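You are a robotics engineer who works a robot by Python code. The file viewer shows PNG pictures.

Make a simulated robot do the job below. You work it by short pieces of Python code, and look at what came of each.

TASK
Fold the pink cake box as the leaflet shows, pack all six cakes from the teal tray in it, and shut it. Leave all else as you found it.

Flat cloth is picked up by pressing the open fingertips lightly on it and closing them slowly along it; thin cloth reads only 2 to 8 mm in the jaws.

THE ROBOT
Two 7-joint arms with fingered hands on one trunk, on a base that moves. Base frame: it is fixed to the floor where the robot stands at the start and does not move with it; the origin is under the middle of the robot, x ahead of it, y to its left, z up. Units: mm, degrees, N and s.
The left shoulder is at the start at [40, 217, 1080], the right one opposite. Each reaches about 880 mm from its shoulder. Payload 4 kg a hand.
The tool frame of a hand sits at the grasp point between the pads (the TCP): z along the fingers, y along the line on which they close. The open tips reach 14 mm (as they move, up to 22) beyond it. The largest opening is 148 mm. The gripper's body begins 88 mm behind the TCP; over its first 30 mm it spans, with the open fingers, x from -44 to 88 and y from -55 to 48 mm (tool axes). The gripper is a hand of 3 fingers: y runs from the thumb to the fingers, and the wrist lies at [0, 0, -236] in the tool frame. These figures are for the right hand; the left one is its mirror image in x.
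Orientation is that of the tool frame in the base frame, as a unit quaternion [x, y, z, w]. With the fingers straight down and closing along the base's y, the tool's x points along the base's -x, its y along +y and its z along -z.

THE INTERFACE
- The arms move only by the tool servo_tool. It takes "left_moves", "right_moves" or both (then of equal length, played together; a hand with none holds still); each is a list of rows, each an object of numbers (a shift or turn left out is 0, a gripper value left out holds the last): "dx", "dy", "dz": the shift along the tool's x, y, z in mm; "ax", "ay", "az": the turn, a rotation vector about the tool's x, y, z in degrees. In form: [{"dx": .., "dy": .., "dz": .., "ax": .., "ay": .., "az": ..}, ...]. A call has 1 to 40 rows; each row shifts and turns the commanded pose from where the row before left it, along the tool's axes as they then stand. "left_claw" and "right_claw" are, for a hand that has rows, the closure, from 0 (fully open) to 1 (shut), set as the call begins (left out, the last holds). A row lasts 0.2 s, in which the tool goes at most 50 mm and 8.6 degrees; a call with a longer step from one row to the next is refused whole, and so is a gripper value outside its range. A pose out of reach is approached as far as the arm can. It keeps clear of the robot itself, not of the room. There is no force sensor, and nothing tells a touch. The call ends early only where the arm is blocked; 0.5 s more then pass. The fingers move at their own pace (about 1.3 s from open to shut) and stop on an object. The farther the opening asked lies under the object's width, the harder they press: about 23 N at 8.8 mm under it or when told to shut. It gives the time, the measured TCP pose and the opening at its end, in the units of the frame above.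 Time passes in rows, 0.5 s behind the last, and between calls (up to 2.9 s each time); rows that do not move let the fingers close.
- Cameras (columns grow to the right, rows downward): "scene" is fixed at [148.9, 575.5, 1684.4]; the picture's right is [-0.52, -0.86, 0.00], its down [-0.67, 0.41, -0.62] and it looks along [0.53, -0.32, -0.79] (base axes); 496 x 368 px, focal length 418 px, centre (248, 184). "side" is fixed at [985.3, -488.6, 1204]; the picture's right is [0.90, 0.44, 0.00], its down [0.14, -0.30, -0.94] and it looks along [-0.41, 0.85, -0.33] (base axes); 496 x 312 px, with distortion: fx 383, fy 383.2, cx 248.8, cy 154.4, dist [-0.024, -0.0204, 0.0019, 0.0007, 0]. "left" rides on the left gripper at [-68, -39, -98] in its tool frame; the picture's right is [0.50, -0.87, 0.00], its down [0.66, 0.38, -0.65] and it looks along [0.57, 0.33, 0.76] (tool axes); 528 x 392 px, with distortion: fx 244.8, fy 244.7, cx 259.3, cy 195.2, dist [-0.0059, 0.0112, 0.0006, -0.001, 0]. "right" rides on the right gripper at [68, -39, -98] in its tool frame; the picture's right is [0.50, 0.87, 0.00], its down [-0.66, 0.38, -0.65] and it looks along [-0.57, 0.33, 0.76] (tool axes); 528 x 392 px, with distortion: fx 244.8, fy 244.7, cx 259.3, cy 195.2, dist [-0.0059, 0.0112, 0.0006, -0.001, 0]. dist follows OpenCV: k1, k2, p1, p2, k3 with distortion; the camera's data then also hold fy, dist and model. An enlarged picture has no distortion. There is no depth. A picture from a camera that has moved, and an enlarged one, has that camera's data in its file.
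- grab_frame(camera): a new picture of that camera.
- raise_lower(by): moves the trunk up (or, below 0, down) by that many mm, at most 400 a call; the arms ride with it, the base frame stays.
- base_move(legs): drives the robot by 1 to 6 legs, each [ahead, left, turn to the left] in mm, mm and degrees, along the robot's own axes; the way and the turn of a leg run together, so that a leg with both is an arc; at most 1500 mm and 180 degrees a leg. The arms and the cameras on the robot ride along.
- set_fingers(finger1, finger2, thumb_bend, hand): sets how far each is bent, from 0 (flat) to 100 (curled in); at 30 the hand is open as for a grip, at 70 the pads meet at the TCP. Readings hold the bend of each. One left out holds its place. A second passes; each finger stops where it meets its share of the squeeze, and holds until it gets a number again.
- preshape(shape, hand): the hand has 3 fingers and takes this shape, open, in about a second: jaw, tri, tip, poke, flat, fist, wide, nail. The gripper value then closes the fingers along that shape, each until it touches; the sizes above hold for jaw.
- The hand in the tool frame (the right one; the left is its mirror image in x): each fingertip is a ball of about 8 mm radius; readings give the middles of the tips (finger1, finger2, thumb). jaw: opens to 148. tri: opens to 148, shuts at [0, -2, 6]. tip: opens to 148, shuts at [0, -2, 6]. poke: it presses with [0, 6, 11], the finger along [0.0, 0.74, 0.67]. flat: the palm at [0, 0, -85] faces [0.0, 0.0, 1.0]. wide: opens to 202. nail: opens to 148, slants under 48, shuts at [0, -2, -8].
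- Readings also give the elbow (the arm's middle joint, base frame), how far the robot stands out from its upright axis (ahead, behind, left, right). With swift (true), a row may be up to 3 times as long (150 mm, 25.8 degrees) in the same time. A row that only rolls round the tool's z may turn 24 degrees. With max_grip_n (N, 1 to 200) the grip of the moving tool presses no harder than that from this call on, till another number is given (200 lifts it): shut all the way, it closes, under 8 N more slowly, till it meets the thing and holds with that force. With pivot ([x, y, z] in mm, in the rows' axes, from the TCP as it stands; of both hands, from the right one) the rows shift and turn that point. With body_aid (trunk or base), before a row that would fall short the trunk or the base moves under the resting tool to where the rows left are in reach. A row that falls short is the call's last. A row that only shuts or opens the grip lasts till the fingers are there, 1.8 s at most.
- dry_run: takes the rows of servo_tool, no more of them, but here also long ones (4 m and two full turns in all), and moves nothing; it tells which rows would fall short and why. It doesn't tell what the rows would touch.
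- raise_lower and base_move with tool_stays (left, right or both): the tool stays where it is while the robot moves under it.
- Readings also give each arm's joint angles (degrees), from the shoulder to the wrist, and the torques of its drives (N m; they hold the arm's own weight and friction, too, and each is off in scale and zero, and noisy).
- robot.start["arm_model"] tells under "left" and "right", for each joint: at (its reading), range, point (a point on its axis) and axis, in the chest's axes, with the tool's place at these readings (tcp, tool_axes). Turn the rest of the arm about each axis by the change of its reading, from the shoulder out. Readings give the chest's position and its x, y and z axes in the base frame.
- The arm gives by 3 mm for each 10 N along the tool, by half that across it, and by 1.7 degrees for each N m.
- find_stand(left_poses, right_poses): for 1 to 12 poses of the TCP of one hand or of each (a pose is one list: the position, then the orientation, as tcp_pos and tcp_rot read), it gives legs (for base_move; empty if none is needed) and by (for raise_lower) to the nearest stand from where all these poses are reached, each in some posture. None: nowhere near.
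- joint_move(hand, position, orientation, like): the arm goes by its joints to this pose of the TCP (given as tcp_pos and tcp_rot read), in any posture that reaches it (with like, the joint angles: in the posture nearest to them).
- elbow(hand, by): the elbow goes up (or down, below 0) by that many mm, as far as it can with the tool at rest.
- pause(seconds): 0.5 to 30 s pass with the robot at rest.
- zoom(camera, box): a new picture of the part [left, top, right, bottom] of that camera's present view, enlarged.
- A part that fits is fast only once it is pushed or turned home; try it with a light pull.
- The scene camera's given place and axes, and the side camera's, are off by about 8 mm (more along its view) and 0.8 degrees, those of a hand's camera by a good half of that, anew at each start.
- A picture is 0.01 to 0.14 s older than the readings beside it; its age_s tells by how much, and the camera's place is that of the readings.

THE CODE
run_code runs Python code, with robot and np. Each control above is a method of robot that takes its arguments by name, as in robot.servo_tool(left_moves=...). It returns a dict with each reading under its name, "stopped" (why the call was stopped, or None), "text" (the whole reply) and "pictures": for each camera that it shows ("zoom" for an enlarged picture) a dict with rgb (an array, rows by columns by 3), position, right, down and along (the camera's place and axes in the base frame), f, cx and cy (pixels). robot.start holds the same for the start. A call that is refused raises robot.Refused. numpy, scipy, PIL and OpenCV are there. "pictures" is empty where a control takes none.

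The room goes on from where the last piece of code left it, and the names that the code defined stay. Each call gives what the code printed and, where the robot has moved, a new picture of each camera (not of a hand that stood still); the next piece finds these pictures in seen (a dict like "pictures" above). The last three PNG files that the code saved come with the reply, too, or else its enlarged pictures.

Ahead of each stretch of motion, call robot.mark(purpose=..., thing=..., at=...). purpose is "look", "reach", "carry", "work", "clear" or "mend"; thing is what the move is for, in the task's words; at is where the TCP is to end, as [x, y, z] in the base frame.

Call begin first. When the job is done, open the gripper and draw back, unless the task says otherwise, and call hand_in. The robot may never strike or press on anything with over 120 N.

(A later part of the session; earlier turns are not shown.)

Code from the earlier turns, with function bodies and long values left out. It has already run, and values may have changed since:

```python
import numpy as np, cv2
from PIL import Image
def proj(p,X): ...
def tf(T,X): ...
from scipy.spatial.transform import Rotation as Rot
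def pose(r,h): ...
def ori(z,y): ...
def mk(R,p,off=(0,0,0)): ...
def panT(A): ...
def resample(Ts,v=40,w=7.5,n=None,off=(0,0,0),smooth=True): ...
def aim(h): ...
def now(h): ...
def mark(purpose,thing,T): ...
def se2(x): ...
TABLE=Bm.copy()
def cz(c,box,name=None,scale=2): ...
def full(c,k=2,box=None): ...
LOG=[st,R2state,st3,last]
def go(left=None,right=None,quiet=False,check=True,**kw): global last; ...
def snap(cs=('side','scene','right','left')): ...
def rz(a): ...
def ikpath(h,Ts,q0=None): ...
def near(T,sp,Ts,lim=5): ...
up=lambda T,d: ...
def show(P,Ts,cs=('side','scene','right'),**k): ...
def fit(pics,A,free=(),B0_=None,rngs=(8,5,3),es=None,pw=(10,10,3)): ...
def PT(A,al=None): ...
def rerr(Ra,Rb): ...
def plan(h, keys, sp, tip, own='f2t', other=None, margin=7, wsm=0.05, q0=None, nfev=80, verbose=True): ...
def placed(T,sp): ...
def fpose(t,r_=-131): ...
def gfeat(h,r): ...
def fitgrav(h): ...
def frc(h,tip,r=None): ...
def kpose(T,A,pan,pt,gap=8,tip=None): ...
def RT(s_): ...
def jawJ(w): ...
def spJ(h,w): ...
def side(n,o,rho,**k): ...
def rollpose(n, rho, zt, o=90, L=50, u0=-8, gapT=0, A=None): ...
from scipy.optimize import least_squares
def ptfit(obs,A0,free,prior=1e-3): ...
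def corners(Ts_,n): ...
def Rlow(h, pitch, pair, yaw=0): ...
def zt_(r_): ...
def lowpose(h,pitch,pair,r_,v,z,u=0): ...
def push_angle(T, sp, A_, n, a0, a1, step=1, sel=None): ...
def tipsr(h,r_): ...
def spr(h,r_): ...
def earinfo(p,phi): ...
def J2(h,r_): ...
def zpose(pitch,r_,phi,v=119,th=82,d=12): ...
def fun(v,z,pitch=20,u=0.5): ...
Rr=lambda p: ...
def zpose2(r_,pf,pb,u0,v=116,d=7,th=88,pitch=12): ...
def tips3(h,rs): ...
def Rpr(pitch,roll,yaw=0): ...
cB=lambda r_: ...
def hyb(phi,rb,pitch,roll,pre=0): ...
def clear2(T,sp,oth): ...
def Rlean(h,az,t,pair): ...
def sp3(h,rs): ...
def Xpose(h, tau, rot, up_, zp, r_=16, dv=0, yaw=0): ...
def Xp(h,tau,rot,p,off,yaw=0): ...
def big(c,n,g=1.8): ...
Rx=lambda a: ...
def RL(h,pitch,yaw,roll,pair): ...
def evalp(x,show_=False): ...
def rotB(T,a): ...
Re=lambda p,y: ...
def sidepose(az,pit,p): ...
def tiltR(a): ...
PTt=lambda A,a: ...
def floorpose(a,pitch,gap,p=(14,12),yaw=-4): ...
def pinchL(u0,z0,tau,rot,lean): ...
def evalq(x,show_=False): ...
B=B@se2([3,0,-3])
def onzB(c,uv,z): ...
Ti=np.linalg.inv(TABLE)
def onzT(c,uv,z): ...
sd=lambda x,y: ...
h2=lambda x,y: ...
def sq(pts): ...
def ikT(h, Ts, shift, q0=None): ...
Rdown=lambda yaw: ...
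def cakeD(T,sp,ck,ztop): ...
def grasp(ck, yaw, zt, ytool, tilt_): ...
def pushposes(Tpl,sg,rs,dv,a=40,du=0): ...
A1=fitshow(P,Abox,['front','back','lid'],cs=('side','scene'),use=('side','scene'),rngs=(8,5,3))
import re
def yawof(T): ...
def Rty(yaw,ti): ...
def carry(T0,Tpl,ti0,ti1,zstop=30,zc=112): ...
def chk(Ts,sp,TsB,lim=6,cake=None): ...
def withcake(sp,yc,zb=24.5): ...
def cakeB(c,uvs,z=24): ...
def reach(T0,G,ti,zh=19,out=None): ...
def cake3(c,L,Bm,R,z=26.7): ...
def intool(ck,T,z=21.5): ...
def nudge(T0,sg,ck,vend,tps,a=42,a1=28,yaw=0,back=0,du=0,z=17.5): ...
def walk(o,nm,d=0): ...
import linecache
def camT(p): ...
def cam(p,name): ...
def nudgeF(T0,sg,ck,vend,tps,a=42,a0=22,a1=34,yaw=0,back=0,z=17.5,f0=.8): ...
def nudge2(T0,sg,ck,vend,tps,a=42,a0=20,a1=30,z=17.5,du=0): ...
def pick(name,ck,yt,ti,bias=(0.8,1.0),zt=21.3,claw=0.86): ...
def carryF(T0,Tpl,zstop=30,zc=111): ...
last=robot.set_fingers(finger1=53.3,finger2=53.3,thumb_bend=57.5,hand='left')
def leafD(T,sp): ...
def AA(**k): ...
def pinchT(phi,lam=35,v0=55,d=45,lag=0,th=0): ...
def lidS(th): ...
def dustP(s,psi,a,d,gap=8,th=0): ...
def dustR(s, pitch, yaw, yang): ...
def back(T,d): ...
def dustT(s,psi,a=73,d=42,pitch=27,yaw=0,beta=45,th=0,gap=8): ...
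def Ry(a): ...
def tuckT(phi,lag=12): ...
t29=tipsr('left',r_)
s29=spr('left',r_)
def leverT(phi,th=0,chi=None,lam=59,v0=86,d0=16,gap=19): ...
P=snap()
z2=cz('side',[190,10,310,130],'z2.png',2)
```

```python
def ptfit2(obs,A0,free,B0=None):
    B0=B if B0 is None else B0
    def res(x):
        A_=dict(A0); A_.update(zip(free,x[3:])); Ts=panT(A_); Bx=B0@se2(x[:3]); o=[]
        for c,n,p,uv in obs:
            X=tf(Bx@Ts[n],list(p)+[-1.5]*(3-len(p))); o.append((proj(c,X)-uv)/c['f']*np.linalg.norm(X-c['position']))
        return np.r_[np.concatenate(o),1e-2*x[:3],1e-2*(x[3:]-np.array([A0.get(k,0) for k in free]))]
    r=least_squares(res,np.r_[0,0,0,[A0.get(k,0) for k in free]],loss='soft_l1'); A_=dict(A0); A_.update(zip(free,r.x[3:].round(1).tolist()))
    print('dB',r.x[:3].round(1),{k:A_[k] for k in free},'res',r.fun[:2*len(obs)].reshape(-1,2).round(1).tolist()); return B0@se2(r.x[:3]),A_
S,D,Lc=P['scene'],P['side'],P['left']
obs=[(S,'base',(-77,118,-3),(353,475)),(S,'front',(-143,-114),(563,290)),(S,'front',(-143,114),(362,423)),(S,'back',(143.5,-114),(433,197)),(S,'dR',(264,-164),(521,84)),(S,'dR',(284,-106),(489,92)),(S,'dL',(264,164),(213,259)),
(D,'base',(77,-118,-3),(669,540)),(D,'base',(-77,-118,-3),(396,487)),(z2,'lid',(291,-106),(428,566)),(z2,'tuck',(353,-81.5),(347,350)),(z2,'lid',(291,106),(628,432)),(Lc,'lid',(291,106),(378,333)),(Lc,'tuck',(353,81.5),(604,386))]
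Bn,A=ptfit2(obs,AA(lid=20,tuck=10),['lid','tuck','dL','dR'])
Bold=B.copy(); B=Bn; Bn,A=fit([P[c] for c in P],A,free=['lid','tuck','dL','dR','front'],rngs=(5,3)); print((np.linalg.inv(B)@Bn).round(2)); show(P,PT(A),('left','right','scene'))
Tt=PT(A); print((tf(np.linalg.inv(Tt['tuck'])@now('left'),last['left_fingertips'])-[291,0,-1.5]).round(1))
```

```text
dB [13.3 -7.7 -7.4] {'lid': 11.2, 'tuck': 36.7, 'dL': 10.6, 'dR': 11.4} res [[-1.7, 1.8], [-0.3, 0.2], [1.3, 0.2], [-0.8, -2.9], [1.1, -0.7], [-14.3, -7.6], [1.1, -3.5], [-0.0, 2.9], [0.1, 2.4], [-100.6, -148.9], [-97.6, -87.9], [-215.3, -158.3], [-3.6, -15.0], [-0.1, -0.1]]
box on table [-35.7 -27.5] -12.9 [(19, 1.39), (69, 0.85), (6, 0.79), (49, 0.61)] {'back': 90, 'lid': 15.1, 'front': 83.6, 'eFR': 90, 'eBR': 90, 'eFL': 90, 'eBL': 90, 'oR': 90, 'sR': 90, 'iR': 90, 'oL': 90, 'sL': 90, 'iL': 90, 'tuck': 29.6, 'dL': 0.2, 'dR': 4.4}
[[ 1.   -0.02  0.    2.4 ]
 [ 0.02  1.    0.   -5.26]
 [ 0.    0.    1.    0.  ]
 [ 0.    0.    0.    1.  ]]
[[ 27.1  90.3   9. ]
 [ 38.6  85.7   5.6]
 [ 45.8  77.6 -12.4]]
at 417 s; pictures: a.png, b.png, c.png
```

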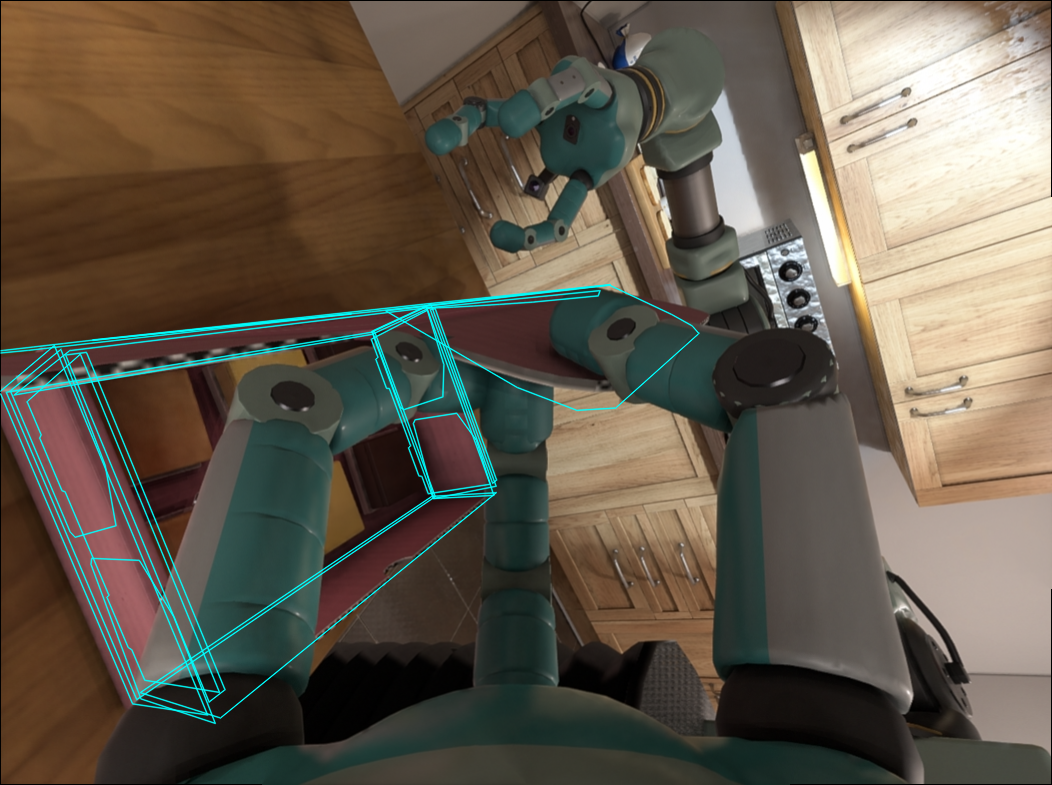

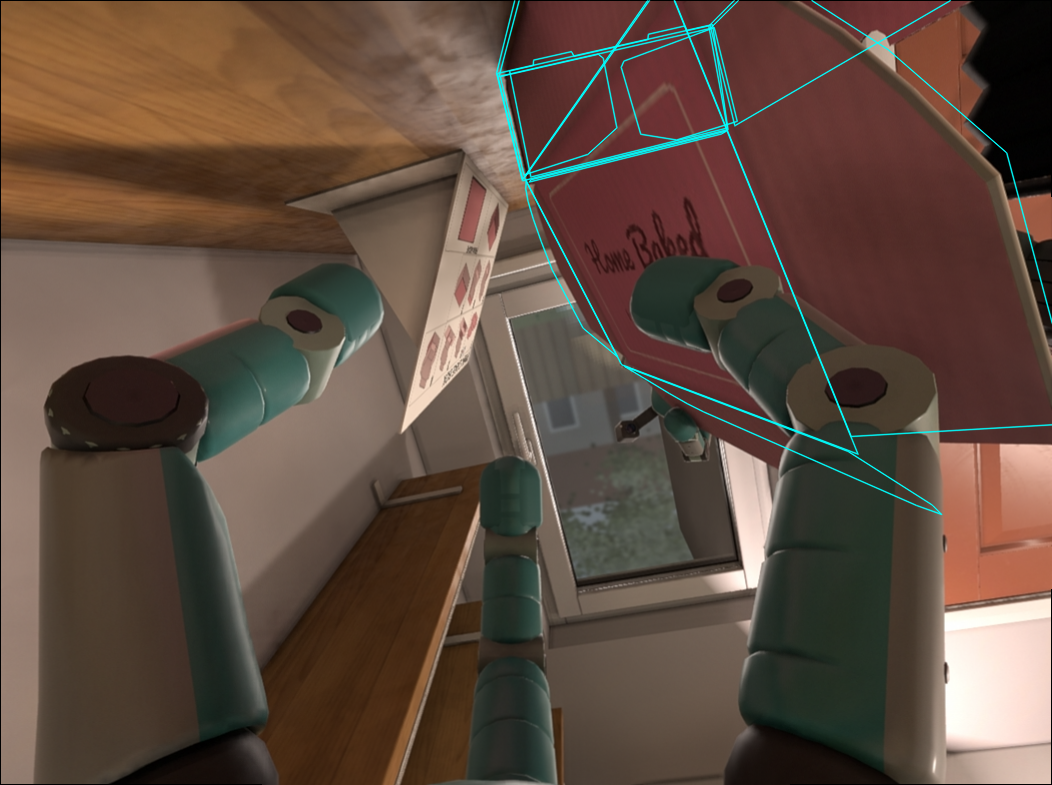

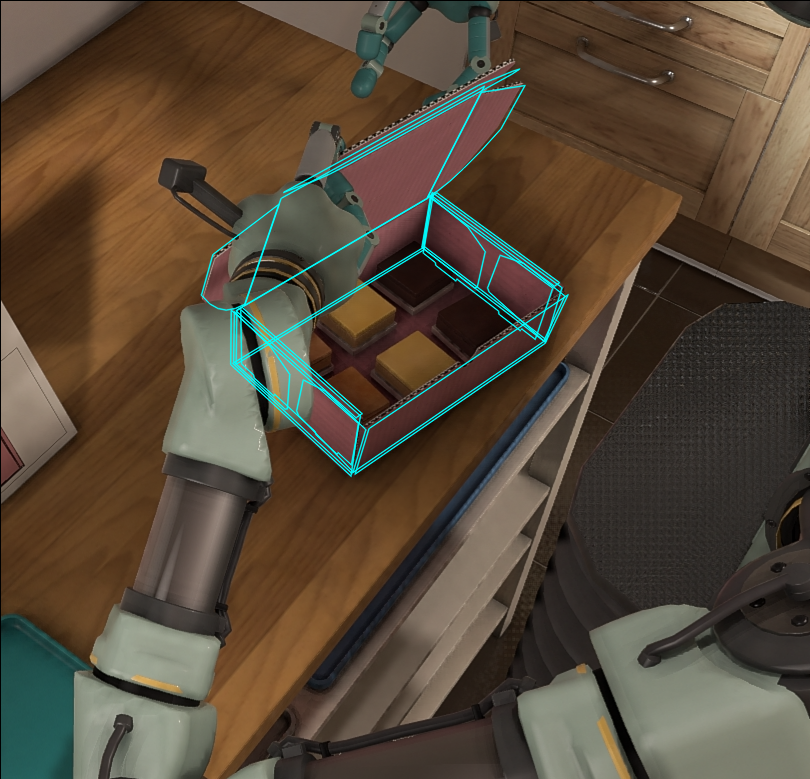

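```python
obs=[(c_,n,p,h2(*uv) if c_ is z2 else uv) for c_,n,p,uv in obs]
B,A=ptfit2(obs,AA(lid=15,tuck=20),['lid','tuck','dL','dR','back','front'])
Tt=PT(A); print((tf(np.linalg.inv(Tt['tuck'])@now('left'),last['left_fingertips'])-[291,0,-1.5]).round(1))
ks=sorted([k for k in linecache.cache if k.startswith('code')],key=lambda k:int(k[4:]))
hit=[k for k in ks if re.search(r"seesaw|al=2\d|'al'",''.join(linecache.cache[k][2]))]; print(hit)
i0=int(hit[0][4:])
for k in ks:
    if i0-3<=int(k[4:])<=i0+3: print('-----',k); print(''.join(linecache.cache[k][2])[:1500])
```

```text
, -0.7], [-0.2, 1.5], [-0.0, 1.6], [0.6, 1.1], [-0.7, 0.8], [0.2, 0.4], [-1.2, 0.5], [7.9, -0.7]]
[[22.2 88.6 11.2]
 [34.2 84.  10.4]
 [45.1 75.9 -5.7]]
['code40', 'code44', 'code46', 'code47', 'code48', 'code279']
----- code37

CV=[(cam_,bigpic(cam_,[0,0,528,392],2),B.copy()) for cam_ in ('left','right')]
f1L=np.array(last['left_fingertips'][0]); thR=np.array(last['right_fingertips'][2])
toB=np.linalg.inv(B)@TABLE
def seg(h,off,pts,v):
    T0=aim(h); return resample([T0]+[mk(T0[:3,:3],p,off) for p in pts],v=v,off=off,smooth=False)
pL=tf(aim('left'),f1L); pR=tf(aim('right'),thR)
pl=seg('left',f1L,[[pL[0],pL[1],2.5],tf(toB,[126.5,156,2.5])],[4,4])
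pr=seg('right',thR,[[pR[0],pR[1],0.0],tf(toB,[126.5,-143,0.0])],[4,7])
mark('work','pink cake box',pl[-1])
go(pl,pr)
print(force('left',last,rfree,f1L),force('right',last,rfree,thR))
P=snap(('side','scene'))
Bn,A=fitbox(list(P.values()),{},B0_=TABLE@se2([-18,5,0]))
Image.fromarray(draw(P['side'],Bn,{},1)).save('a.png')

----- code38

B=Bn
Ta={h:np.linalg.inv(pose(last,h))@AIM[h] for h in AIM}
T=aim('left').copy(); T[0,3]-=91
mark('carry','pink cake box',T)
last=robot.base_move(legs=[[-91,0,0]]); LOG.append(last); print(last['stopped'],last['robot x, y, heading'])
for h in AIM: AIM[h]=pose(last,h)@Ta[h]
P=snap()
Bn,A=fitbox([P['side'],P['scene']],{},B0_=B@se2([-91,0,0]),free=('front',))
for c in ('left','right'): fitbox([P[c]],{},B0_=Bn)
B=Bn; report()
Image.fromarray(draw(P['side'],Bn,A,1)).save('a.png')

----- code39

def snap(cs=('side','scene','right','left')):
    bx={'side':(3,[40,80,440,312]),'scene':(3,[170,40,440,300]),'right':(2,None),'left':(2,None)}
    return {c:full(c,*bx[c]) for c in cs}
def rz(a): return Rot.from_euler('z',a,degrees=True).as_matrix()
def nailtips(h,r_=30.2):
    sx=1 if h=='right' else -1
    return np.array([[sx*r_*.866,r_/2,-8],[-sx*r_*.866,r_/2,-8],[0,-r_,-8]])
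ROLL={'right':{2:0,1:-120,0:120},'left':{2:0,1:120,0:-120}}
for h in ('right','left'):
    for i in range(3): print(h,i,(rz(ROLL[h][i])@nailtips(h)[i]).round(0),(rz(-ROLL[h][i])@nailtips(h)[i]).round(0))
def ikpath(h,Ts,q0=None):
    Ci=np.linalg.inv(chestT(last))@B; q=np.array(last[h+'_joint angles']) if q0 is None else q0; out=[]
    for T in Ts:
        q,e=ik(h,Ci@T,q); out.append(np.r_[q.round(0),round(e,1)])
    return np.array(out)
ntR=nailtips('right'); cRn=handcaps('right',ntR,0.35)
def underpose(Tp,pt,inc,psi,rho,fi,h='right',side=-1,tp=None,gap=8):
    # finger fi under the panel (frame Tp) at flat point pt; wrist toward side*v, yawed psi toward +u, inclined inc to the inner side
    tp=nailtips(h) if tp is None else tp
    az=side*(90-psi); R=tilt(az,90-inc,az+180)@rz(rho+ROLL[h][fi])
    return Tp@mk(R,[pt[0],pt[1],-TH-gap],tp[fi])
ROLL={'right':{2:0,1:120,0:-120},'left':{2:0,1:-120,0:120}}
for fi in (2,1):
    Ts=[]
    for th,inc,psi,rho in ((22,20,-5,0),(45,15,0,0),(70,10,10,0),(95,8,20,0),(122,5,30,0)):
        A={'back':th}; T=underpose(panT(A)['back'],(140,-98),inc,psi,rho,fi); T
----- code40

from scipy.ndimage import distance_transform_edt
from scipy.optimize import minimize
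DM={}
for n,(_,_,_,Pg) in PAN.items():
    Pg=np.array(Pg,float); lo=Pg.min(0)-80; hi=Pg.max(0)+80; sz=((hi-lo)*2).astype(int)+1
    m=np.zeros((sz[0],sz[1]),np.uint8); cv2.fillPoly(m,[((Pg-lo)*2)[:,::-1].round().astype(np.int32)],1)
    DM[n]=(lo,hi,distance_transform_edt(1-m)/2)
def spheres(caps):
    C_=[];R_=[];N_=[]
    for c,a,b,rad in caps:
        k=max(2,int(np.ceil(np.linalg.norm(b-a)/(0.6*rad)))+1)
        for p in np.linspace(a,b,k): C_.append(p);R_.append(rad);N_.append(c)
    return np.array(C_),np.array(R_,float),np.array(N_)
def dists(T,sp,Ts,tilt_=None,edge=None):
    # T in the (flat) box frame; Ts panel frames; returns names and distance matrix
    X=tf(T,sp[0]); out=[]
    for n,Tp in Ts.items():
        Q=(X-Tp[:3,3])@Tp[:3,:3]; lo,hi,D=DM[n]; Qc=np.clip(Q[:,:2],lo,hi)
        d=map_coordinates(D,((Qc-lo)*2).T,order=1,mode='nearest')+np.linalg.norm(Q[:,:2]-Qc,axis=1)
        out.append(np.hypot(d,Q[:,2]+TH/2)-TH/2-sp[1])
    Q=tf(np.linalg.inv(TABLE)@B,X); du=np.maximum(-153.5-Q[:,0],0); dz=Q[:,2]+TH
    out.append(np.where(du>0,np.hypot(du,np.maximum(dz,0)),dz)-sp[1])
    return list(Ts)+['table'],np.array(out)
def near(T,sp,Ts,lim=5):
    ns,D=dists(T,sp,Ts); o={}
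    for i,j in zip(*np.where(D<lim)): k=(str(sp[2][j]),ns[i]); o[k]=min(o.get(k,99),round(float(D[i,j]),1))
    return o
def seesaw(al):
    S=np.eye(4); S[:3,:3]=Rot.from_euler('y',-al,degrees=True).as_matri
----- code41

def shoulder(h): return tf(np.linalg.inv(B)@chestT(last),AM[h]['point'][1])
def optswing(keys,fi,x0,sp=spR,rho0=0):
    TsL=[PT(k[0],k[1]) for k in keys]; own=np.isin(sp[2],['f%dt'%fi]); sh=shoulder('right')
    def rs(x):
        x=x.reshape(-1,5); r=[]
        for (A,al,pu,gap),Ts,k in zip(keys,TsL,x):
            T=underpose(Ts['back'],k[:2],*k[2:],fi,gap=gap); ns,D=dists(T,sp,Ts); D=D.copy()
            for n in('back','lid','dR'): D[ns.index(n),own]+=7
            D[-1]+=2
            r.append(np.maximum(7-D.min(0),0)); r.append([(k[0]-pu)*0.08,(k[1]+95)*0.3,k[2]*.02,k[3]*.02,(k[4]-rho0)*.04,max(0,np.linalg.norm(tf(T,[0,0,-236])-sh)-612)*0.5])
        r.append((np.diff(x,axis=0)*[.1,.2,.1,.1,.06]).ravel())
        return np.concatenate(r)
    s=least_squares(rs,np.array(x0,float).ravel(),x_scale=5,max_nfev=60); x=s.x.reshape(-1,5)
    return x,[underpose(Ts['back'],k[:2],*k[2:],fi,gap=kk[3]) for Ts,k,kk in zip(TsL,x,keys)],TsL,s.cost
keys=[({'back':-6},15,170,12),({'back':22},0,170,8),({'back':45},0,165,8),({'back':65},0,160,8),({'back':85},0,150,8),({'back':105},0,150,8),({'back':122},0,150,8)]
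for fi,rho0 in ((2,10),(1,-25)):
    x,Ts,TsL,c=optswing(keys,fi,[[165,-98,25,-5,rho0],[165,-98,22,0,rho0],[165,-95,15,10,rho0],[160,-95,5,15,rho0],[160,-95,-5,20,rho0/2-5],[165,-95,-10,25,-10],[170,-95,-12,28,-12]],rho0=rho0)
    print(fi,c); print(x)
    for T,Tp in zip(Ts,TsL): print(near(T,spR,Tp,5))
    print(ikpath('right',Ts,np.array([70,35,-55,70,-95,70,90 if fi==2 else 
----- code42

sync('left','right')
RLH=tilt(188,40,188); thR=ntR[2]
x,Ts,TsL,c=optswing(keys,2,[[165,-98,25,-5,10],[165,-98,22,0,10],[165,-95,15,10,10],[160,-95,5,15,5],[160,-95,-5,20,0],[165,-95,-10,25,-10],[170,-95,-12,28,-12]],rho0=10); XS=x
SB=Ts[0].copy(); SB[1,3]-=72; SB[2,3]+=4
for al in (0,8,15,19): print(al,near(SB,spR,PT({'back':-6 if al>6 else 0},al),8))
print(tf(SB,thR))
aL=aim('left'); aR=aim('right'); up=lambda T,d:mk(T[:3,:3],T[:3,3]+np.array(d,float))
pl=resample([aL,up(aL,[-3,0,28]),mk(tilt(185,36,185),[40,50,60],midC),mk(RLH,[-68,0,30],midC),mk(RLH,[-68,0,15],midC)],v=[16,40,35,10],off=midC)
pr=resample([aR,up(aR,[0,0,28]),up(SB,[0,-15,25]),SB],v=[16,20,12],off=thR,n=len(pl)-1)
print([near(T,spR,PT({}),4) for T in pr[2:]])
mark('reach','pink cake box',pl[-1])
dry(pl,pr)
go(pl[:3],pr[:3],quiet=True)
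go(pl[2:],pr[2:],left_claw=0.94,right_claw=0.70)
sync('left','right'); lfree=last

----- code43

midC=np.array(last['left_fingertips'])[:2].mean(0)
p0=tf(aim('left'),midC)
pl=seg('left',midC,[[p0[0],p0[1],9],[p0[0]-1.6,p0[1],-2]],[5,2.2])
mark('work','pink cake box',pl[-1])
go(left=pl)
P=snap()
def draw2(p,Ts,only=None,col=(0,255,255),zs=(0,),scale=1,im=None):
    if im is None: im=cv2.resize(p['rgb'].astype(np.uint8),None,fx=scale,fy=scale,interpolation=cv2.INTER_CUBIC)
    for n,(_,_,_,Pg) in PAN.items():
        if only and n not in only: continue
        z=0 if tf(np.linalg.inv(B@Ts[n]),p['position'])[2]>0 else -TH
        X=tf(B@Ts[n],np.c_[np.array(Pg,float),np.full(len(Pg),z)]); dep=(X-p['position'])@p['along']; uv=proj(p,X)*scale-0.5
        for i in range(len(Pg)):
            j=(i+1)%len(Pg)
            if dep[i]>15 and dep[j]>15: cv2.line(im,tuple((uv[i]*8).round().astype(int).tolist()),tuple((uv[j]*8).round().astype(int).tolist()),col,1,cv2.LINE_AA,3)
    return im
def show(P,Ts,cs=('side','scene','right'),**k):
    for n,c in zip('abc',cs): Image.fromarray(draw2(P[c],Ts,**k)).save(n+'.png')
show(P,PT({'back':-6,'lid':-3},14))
at 417 s; pictures: none, as the robot has not moved
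```

```python
print(A,(np.linalg.inv(TABLE)@B)[:2,3].round(1),round(np.degrees(np.arctan2(*(np.linalg.inv(TABLE)@B)[:2,0][::-1])),1))
for i,r in enumerate(LOG):
    if 45<r['t']<135:
        try:
            o=''
            for h in ('left','right'):
                T=Ti@pose(r,h); o+=' | %s %s F %s b %s'%(h[0],T[:3,3].round().astype(int).tolist(),(Ti[:3,:3]@frc(h,[0,0,6],r)).round(1).tolist(),[int(x) for x in r[h+'_bend']])
            print(i,r['t'],o)
        except Exception as e: print(i,e)
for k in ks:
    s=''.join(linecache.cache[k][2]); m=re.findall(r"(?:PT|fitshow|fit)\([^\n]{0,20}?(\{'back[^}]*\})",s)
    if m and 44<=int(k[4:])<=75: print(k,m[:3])
```

```text
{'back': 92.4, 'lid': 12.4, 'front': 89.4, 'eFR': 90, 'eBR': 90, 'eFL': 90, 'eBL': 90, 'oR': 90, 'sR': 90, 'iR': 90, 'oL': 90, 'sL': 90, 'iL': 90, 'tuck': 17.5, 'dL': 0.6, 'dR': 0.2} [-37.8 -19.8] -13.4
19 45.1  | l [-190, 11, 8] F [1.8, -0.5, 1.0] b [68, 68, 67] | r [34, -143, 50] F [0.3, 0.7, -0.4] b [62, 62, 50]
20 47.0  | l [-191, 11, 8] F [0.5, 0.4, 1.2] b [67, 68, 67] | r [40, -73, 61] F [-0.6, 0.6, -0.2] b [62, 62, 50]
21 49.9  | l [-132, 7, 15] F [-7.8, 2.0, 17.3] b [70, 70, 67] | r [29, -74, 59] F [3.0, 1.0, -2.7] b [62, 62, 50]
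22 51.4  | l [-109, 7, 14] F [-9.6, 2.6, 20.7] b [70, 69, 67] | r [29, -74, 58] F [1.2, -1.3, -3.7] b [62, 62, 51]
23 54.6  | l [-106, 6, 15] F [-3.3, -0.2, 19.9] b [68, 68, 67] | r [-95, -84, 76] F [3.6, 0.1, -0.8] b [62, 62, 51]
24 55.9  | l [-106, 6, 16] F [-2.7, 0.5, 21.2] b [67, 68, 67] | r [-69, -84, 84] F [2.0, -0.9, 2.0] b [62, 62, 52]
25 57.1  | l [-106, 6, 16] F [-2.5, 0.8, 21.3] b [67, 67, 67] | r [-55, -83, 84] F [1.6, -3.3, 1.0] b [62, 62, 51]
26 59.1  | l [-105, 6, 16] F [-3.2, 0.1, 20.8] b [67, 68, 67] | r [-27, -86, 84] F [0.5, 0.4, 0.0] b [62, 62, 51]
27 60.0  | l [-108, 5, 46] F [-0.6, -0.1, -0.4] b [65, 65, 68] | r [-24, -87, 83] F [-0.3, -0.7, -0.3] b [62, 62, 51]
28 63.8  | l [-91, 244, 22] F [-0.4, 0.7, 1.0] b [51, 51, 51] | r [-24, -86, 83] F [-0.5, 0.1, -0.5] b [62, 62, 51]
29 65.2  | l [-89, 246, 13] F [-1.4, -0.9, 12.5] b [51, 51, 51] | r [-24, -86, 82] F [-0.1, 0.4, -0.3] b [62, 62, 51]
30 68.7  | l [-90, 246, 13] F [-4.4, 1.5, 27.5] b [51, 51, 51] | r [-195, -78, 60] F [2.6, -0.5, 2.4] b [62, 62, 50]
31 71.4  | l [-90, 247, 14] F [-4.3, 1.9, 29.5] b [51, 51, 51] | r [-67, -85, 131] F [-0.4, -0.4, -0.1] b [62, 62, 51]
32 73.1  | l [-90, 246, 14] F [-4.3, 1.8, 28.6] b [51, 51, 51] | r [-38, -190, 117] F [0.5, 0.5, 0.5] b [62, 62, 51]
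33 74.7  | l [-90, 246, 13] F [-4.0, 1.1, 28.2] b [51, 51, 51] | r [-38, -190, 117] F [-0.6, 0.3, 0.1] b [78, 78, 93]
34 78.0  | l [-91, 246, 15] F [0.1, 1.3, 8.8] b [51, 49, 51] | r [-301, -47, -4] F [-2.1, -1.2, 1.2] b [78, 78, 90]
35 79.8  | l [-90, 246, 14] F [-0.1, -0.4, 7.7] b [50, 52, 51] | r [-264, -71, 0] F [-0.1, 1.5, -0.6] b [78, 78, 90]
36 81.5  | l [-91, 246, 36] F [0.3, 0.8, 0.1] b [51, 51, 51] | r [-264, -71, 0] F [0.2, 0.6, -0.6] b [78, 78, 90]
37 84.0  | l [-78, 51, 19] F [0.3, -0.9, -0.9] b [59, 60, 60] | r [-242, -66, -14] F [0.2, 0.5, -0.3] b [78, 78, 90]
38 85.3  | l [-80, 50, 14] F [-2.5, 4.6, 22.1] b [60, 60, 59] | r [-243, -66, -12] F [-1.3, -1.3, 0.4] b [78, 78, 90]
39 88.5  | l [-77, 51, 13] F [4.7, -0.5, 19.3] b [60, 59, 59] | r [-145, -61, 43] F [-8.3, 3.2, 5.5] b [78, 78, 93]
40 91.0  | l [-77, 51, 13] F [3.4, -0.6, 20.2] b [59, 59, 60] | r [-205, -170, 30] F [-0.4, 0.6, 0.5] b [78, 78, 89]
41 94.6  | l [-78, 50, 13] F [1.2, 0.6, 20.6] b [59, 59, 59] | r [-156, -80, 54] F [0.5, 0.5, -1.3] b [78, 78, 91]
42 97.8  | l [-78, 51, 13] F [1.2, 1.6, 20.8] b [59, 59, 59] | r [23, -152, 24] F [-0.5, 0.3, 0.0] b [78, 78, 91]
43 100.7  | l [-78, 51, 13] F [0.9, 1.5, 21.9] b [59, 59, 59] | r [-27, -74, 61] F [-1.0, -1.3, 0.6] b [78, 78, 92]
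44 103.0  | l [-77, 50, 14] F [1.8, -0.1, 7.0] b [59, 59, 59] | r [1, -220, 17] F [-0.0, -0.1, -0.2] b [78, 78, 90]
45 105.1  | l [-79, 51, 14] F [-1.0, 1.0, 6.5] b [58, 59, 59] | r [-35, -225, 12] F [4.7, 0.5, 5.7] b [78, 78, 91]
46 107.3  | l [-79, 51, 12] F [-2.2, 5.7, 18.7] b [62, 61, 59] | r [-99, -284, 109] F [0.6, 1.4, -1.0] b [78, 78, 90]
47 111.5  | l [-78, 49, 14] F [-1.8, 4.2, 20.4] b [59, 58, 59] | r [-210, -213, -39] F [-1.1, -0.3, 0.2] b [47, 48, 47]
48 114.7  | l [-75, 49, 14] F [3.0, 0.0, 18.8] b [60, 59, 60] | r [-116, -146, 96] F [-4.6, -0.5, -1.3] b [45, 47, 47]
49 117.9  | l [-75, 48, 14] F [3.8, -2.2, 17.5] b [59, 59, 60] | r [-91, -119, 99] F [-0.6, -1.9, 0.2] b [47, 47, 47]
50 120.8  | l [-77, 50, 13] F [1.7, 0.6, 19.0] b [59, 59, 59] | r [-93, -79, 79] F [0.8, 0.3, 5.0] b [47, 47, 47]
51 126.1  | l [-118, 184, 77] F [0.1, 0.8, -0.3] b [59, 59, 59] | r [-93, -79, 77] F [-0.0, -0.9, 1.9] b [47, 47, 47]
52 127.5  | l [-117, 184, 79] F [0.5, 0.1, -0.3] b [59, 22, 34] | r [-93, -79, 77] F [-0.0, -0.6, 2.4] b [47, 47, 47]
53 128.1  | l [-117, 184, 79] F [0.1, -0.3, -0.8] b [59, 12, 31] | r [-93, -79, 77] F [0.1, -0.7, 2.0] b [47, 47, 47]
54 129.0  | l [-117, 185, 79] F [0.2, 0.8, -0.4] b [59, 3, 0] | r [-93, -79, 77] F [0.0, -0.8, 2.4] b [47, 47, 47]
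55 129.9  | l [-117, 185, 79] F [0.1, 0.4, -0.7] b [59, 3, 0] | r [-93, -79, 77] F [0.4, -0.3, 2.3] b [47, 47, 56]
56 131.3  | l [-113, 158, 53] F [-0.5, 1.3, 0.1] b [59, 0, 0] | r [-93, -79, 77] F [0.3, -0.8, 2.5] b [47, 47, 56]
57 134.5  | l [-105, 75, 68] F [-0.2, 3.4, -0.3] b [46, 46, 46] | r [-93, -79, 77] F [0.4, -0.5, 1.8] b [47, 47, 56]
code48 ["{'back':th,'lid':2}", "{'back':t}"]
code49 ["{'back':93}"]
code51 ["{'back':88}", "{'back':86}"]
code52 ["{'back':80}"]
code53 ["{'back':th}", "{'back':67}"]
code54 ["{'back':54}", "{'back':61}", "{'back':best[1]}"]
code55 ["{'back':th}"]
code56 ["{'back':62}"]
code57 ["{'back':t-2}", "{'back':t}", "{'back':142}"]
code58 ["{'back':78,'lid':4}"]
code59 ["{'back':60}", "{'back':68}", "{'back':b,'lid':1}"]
at 417 s; pictures: none, as the robot has not moved
```

```python
B,A=ptfit2(obs[:-1],AA(lid=15,tuck=19,front=88.5),['lid','tuck']); BT=Ti@B; TB=np.linalg.inv(BT); A1['front']=88
def leverT(phi,th,chi,lam=60,v0=84,d0=8,gap=19):
    Tt=PT(AA(tuck=phi,lid=th))['tuck']; l=np.radians(lam)
    R0_=Ry(-chi)@ori([0,-np.sin(l),-np.cos(l)],[-1,0,0]); n=Tt[:3,2]; e=Tt[:3,0]; best=None
    for rho in np.arange(-120,120,.25):
        w=R0_@rz(rho)@(t29[0]-t29[2]); sc=abs(w@n-gap)+(100 if w@e>0 else 0)
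        if best is None or sc<best[0]: best=(sc,rho)
    return mk(R0_@rz(best[1]),tf(Tt,[291+d0,v0,-1.5-9.5+gap]),t29[0]),best[1]
Tn=now('left'); z=Tn[:3,2]; print('now',Tn[:3,3].round(1),'chi',np.degrees(np.arctan2(z[0],-z[2])).round(),'lam',np.degrees(np.arcsin(-z[1])).round())
q=None; Tl=Tn
for th,ph,chi,d0,gap in ((13,6,62,9,21),(13,20,70,9,19),(13,35,78,10,19),(13,50,85,11,19),(12,70,92,13,19),(11,90,98,15,19),(10,112,103,16,19)):
    T,rho=leverT(ph,th,chi,d0=d0,gap=gap); q=ikpath('left',[T,T],q)[-1][:7]; Tt=PT(AA(tuck=ph,lid=th))
    print(th,ph,rho,T[:3,3].round(1),np.degrees(Rot.from_matrix(Tl[:3,:3].T@T[:3,:3]).as_rotvec()).round(),(tf(np.linalg.inv(Tt['tuck'])@T,t29)-[291,0,-1.5]).round().tolist(),near(T,s29,Tt,3),q); Tl=T
```

```text
dB [ 0.  -0.7 -0.2] {'lid': 16.1, 'tuck': 14.5} res [[-1.0, 3.3], [-0.7, 0.6], [1.2, 1.0], [-0.8, -1.8], [1.0, -0.7], [-5.7, 1.9], [0.5, -1.6], [-0.9, 2.0], [-0.6, 1.8], [-0.1, 2.0], [0.3, 0.6], [0.2, 1.4], [-1.2, 0.3]]
now [ 11.6  84.1 230.1] chi 69.0 lam 52.0
13 6 -6.25 [ 16.9  77.9 239.7] [ -3.   8. -30.] [[9.0, 84.0, 12.0], [43.0, 60.0, 36.0], [52.0, 74.0, -9.0]] {('f0t', 'tuck'): 2.0, ('f2t', 'tuck'): -0.1} [  55.   38.  -37.  120. -104.   60.    3.]
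13 20 2.5 [ 11.3  76.8 232.6] [ 4.  0. 16.] [[9.0, 84.0, 10.0], [41.0, 60.0, 36.0], [52.0, 71.0, -10.0]] {('f0m', 'lid'): 1.4, ('f0m', 'tuck'): 1.2, ('f0t', 'tuck'): -0.0, ('f2t', 'tuck'): 0.1, ('f0m', 'dL'): 2.8} [  51.   39.  -37.  122. -104.   54.  -11.]
13 35 9.5 [  5.9  76.1 224.3] [ 4. -0. 14.] [[10.0, 84.0, 10.0], [42.0, 60.0, 37.0], [52.0, 69.0, -10.0]] {('f0m', 'lid'): 0.8, ('f0t', 'lid'): 2.8, ('f0m', 'tuck'): 0.4, ('f0t', 'tuck'): -0.0, ('f2t', 'tuck'): 0.1, ('f0m', 'dL'): 1.7} [  47.   40.  -37.  124. -104.   48.  -25.]
13 50 17.25 [  2.7  75.5 214.7] [ 3. -1. 14.] [[11.0, 84.0, 10.0], [43.0, 61.0, 38.0], [52.0, 66.0, -9.0]] {('f0m', 'lid'): 0.1, ('f0t', 'lid'): 2.1, ('f0m', 'tuck'): -0.6, ('f0t', 'tuck'): -0.0, ('f2t', 'tuck'): -0.0, ('f0m', 'dL'): 0.7, ('f0t', 'dL'): 2.7} [  43.   40.  -37.  125. -102.   42.  -42.]
12 70 28.25 [  3.9  75.2 202.6] [ 3. -1. 17.] [[13.0, 84.0, 10.0], [45.0, 63.0, 39.0], [53.0, 63.0, -9.0]] {('f0m', 'lid'): -0.2, ('f0t', 'lid'): 1.8, ('f0m', 'tuck'): -2.1, ('f0t', 'tuck'): -0.3, ('f2t', 'tuck'): -0.1, ('f0m', 'dL'): 0.2, ('f0t', 'dL'): 2.2} [ 39.  40. -36. 123. -97.  38. -65.]
11 90 39.5 [  8.9  75.4 190.3] [ 2. -2. 16.] [[15.0, 84.0, 9.0], [49.0, 65.0, 39.0], [53.0, 61.0, -10.0]] {('f0m', 'lid'): -0.8, ('f0t', 'lid'): 1.2, ('f0m', 'tuck'): -3.8, ('f0t', 'tuck'): -1.8, ('f2t', 'tuck'): 0.0, ('f0m', 'dL'): -0.5, ('f0t', 'dL'): 1.5} [ 35.  37. -35. 121. -91.  37. -91.]
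10 112 53.25 [ 19.7  76.3 178.3] [ 2. -2. 18.] [[16.0, 84.0, 9.0], [52.0, 69.0, 38.0], [54.0, 60.0, -9.0]] {('f0m', 'lid'): -3.3, ('f0t', 'lid'): -1.3, ('f0m', 'tuck'): -5.7, ('f0t', 'tuck'): -3.7, ('f2t', 'tuck'): -0.0, ('f0m', 'dL'): -2.8, ('f0t', 'dL'): -0.8} [  32.   34.  -32.  116.  -86.   39. -119.]
at 417 s; pictures: none, as the robot has not moved
```

```python
Tu=up(leverT(6,13,63,lam=57,d0=9,gap=21)[0],[2,0.5,-2])
mark('mend','tuck flap of the lid',Tu)
pa=resample([aim('left'),Tu],w=6.5); go(left=pa+[Tu],left_claw=0.73); print(frc('left',[0,-3,6]))
P=snap(); show(P,PT(AA(lid=13,tuck=6)),('left','right','scene'))
```

```text
t 418.7
left tcp [ 18.   76.5 237.5] off aim [-1.1 -0.8  0. ] [-0.1  0.2  0.1] w 42.0 bend [60.0, 60.0, 59.0]
   tips [[30.0, 84.4, 213.2], [-2.9, 57.6, 236.4], [37.2, 73.8, 261.1]] q [55.1, 38.6, -37.5, 123.6, -110.6, 60.5, 9.5] 
   tq [13.4, 3.85, 6.12, 1.98, 0.19, -0.54, -0.04] tool tips [[-24.4, 13.2, 5.3], [23.9, 13.6, 6.0], [-0.1, -30.0, 5.8]]
[ 2.7 -1.1 -1.5]
at 419 s; pictures: scene, left, side, a.png, b.png, c.png
```

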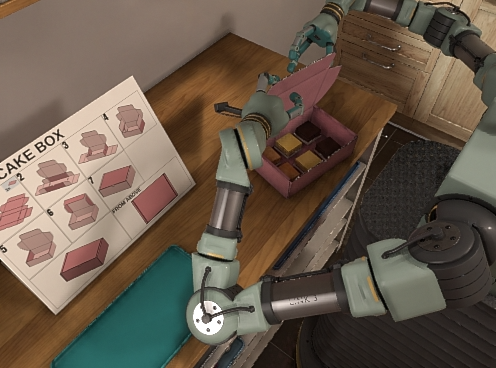

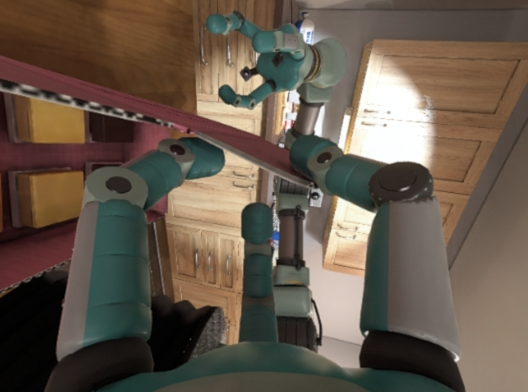

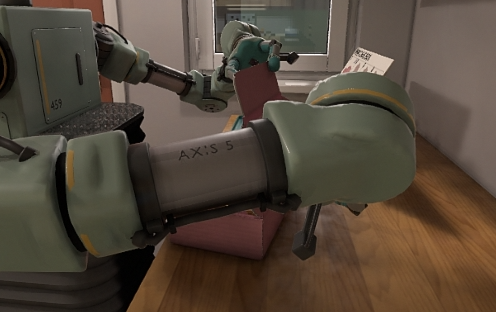

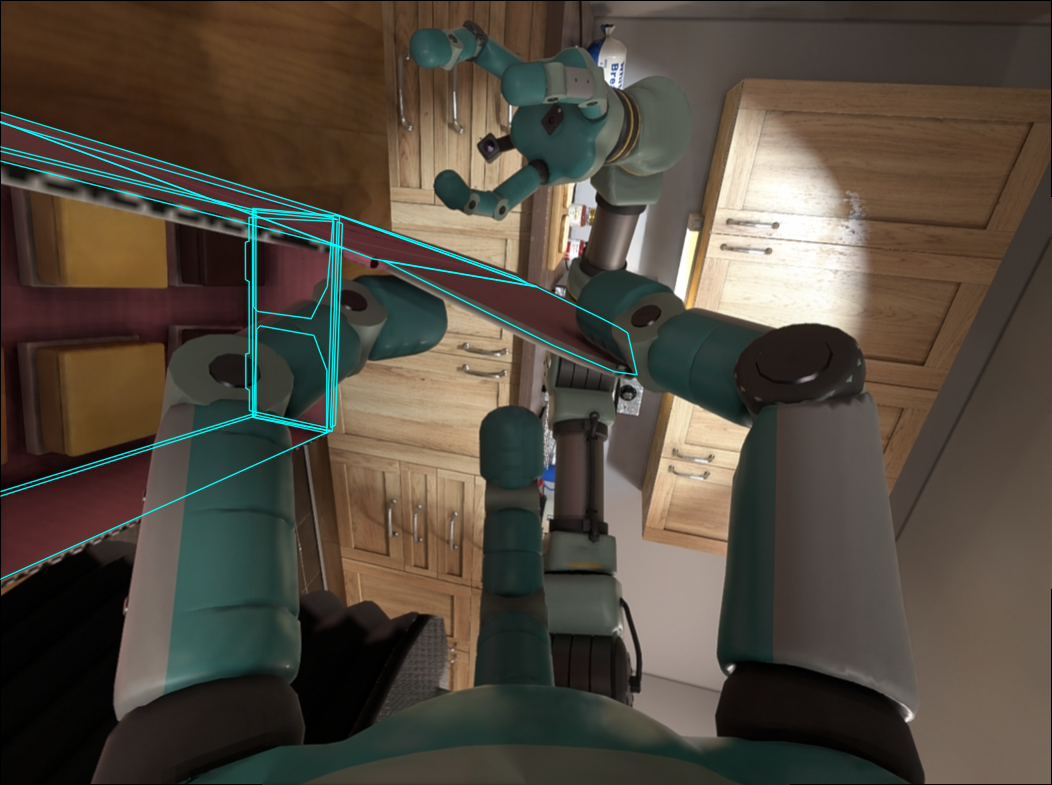

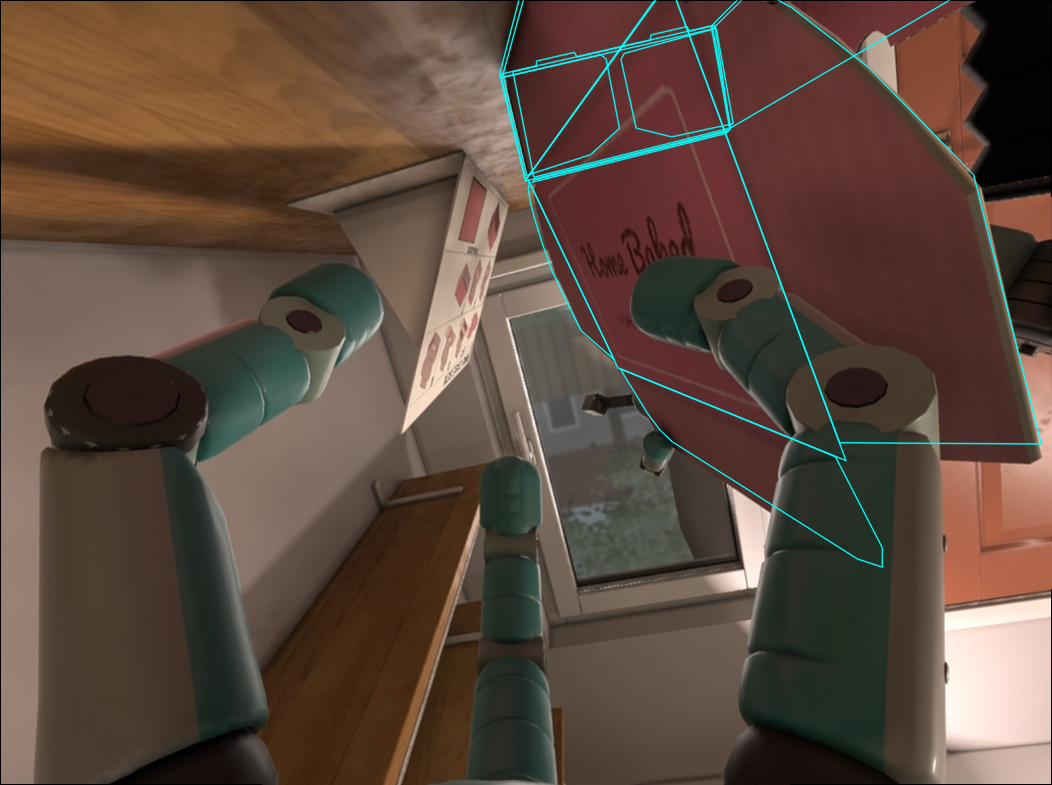

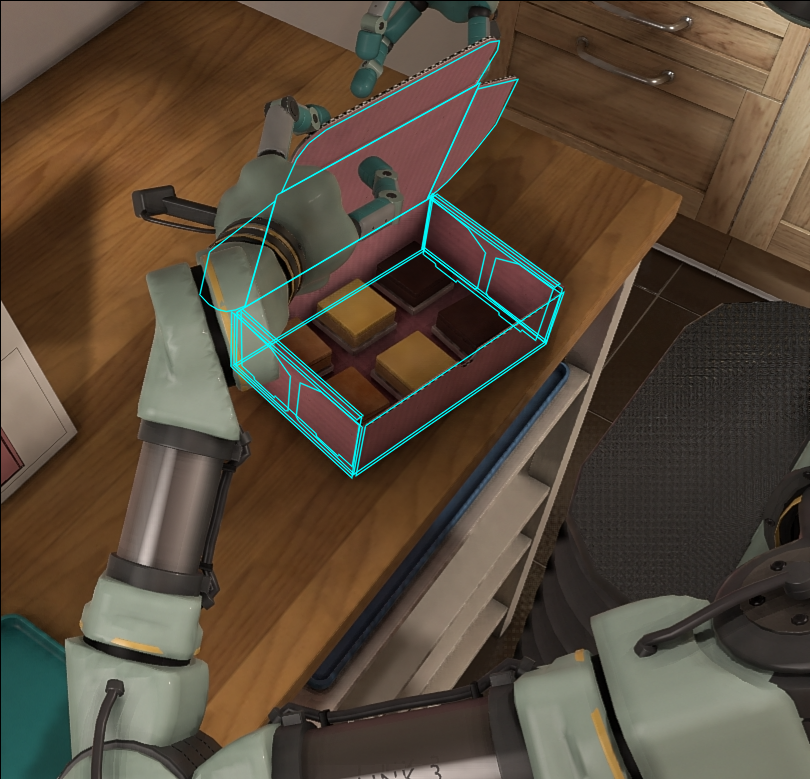

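```python
t29=np.array(last['left_fingertips']); OFF=np.array([1.8,0.7,-0.8])
Ks=[aim('left')]+[up(leverT(ph,th,chi,lam=57,d0=d0,gap=g)[0],OFF) for th,ph,chi,d0,g in ((13,12,66,8,19),(13,24,72,8.5,18.5),(13,37,78,9.5,18.5),(13,52,85,11,18.5))]
mark('work','tuck flap of the lid',Ks[-1])
go(left=resample(Ks,w=6.5)); print(frc('left',[0,-3,6]))
P=snap(); show(P,PT(AA(lid=13,tuck=50)),('left','right','scene'))
```

```text
t 421.8
left tcp [  3.9  73.2 210.9] off aim [-1.3 -0.9 -0.1] [-0.2  0.8 -0. ] w 41.0 bend [59.0, 59.0, 59.0]
   tips [[29.7, 83.3, 203.2], [-9.4, 58.8, 190.8], [1.6, 63.0, 237.5]] q [43.9, 42.3, -40.1, 128.3, -110.8, 38.6, -33.9] 
   tq [12.48, 4.1, 6.47, 2.78, -0.2, -1.1, -0.43] tool tips [[-23.9, 14.8, 6.0], [23.9, 13.6, 6.0], [-0.5, -27.9, 5.9]]
[-0.1  1.1 -3.4]
at 422 s; pictures: scene, left, side, a.png, b.png, c.png
```

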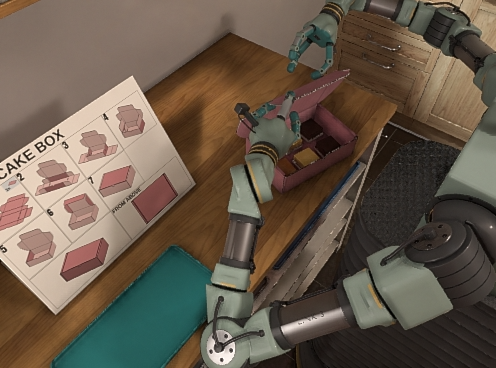

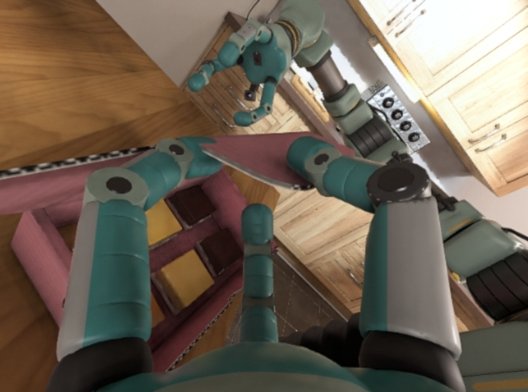

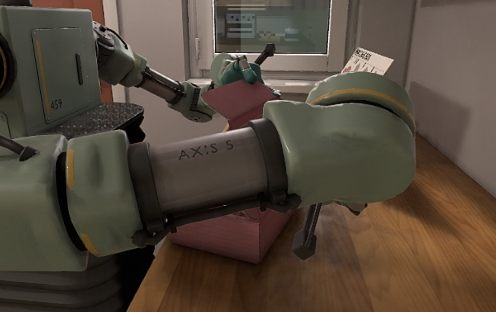

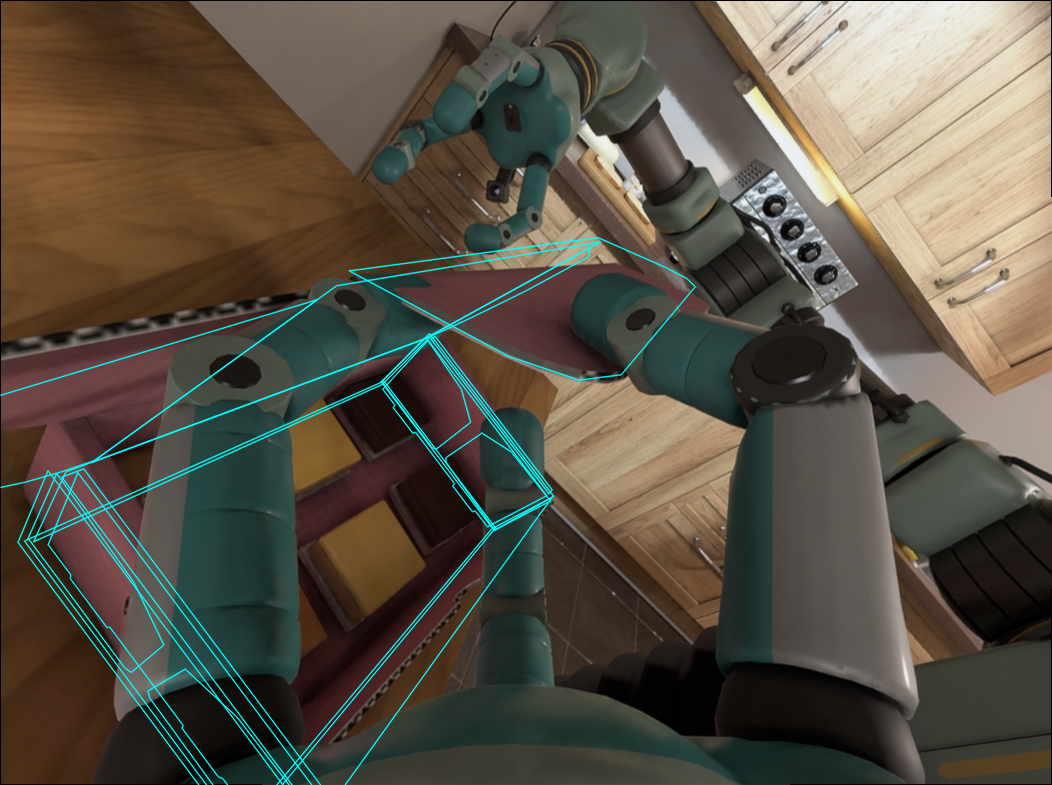

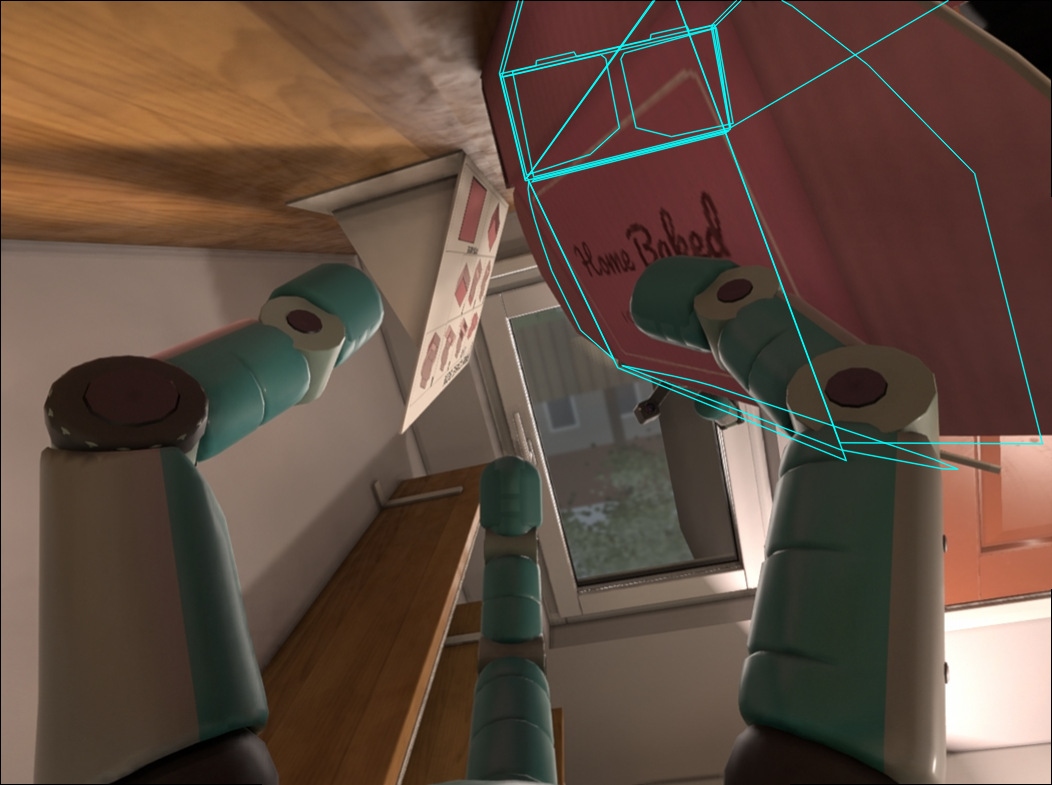

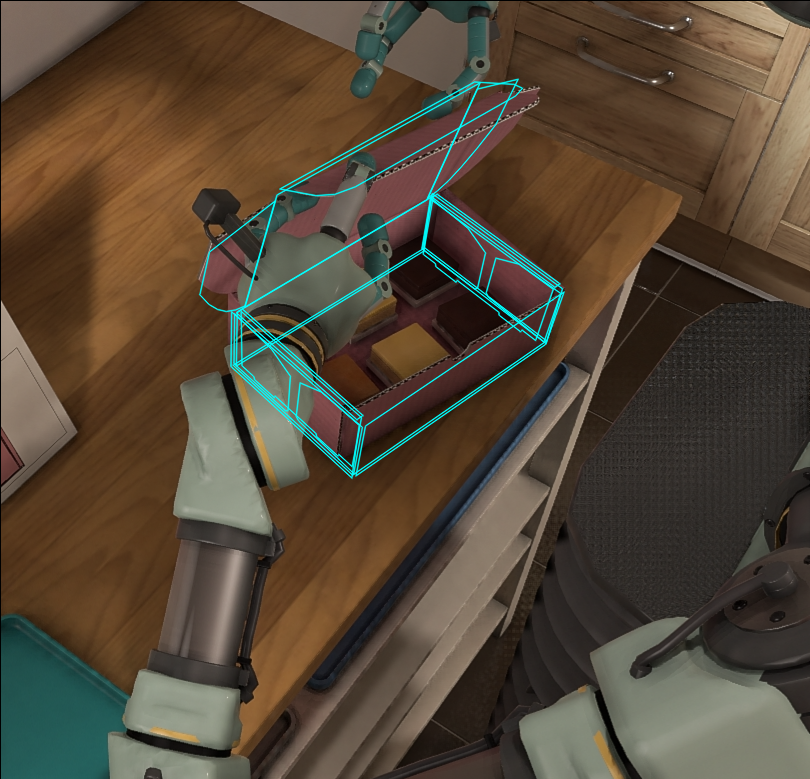

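```python
Pd=full('side',4,[160,60,330,280]); Psc=full('scene',5,[230,55,380,215])
Image.fromarray(np.clip(Pd['rgb']*1.6,0,255).astype(np.uint8)).save('d.png'); Image.fromarray(np.clip(Psc['rgb']*1.5,0,255).astype(np.uint8)).save('s.png')
```

```text
at 422 s; pictures: d.png, s.png
```

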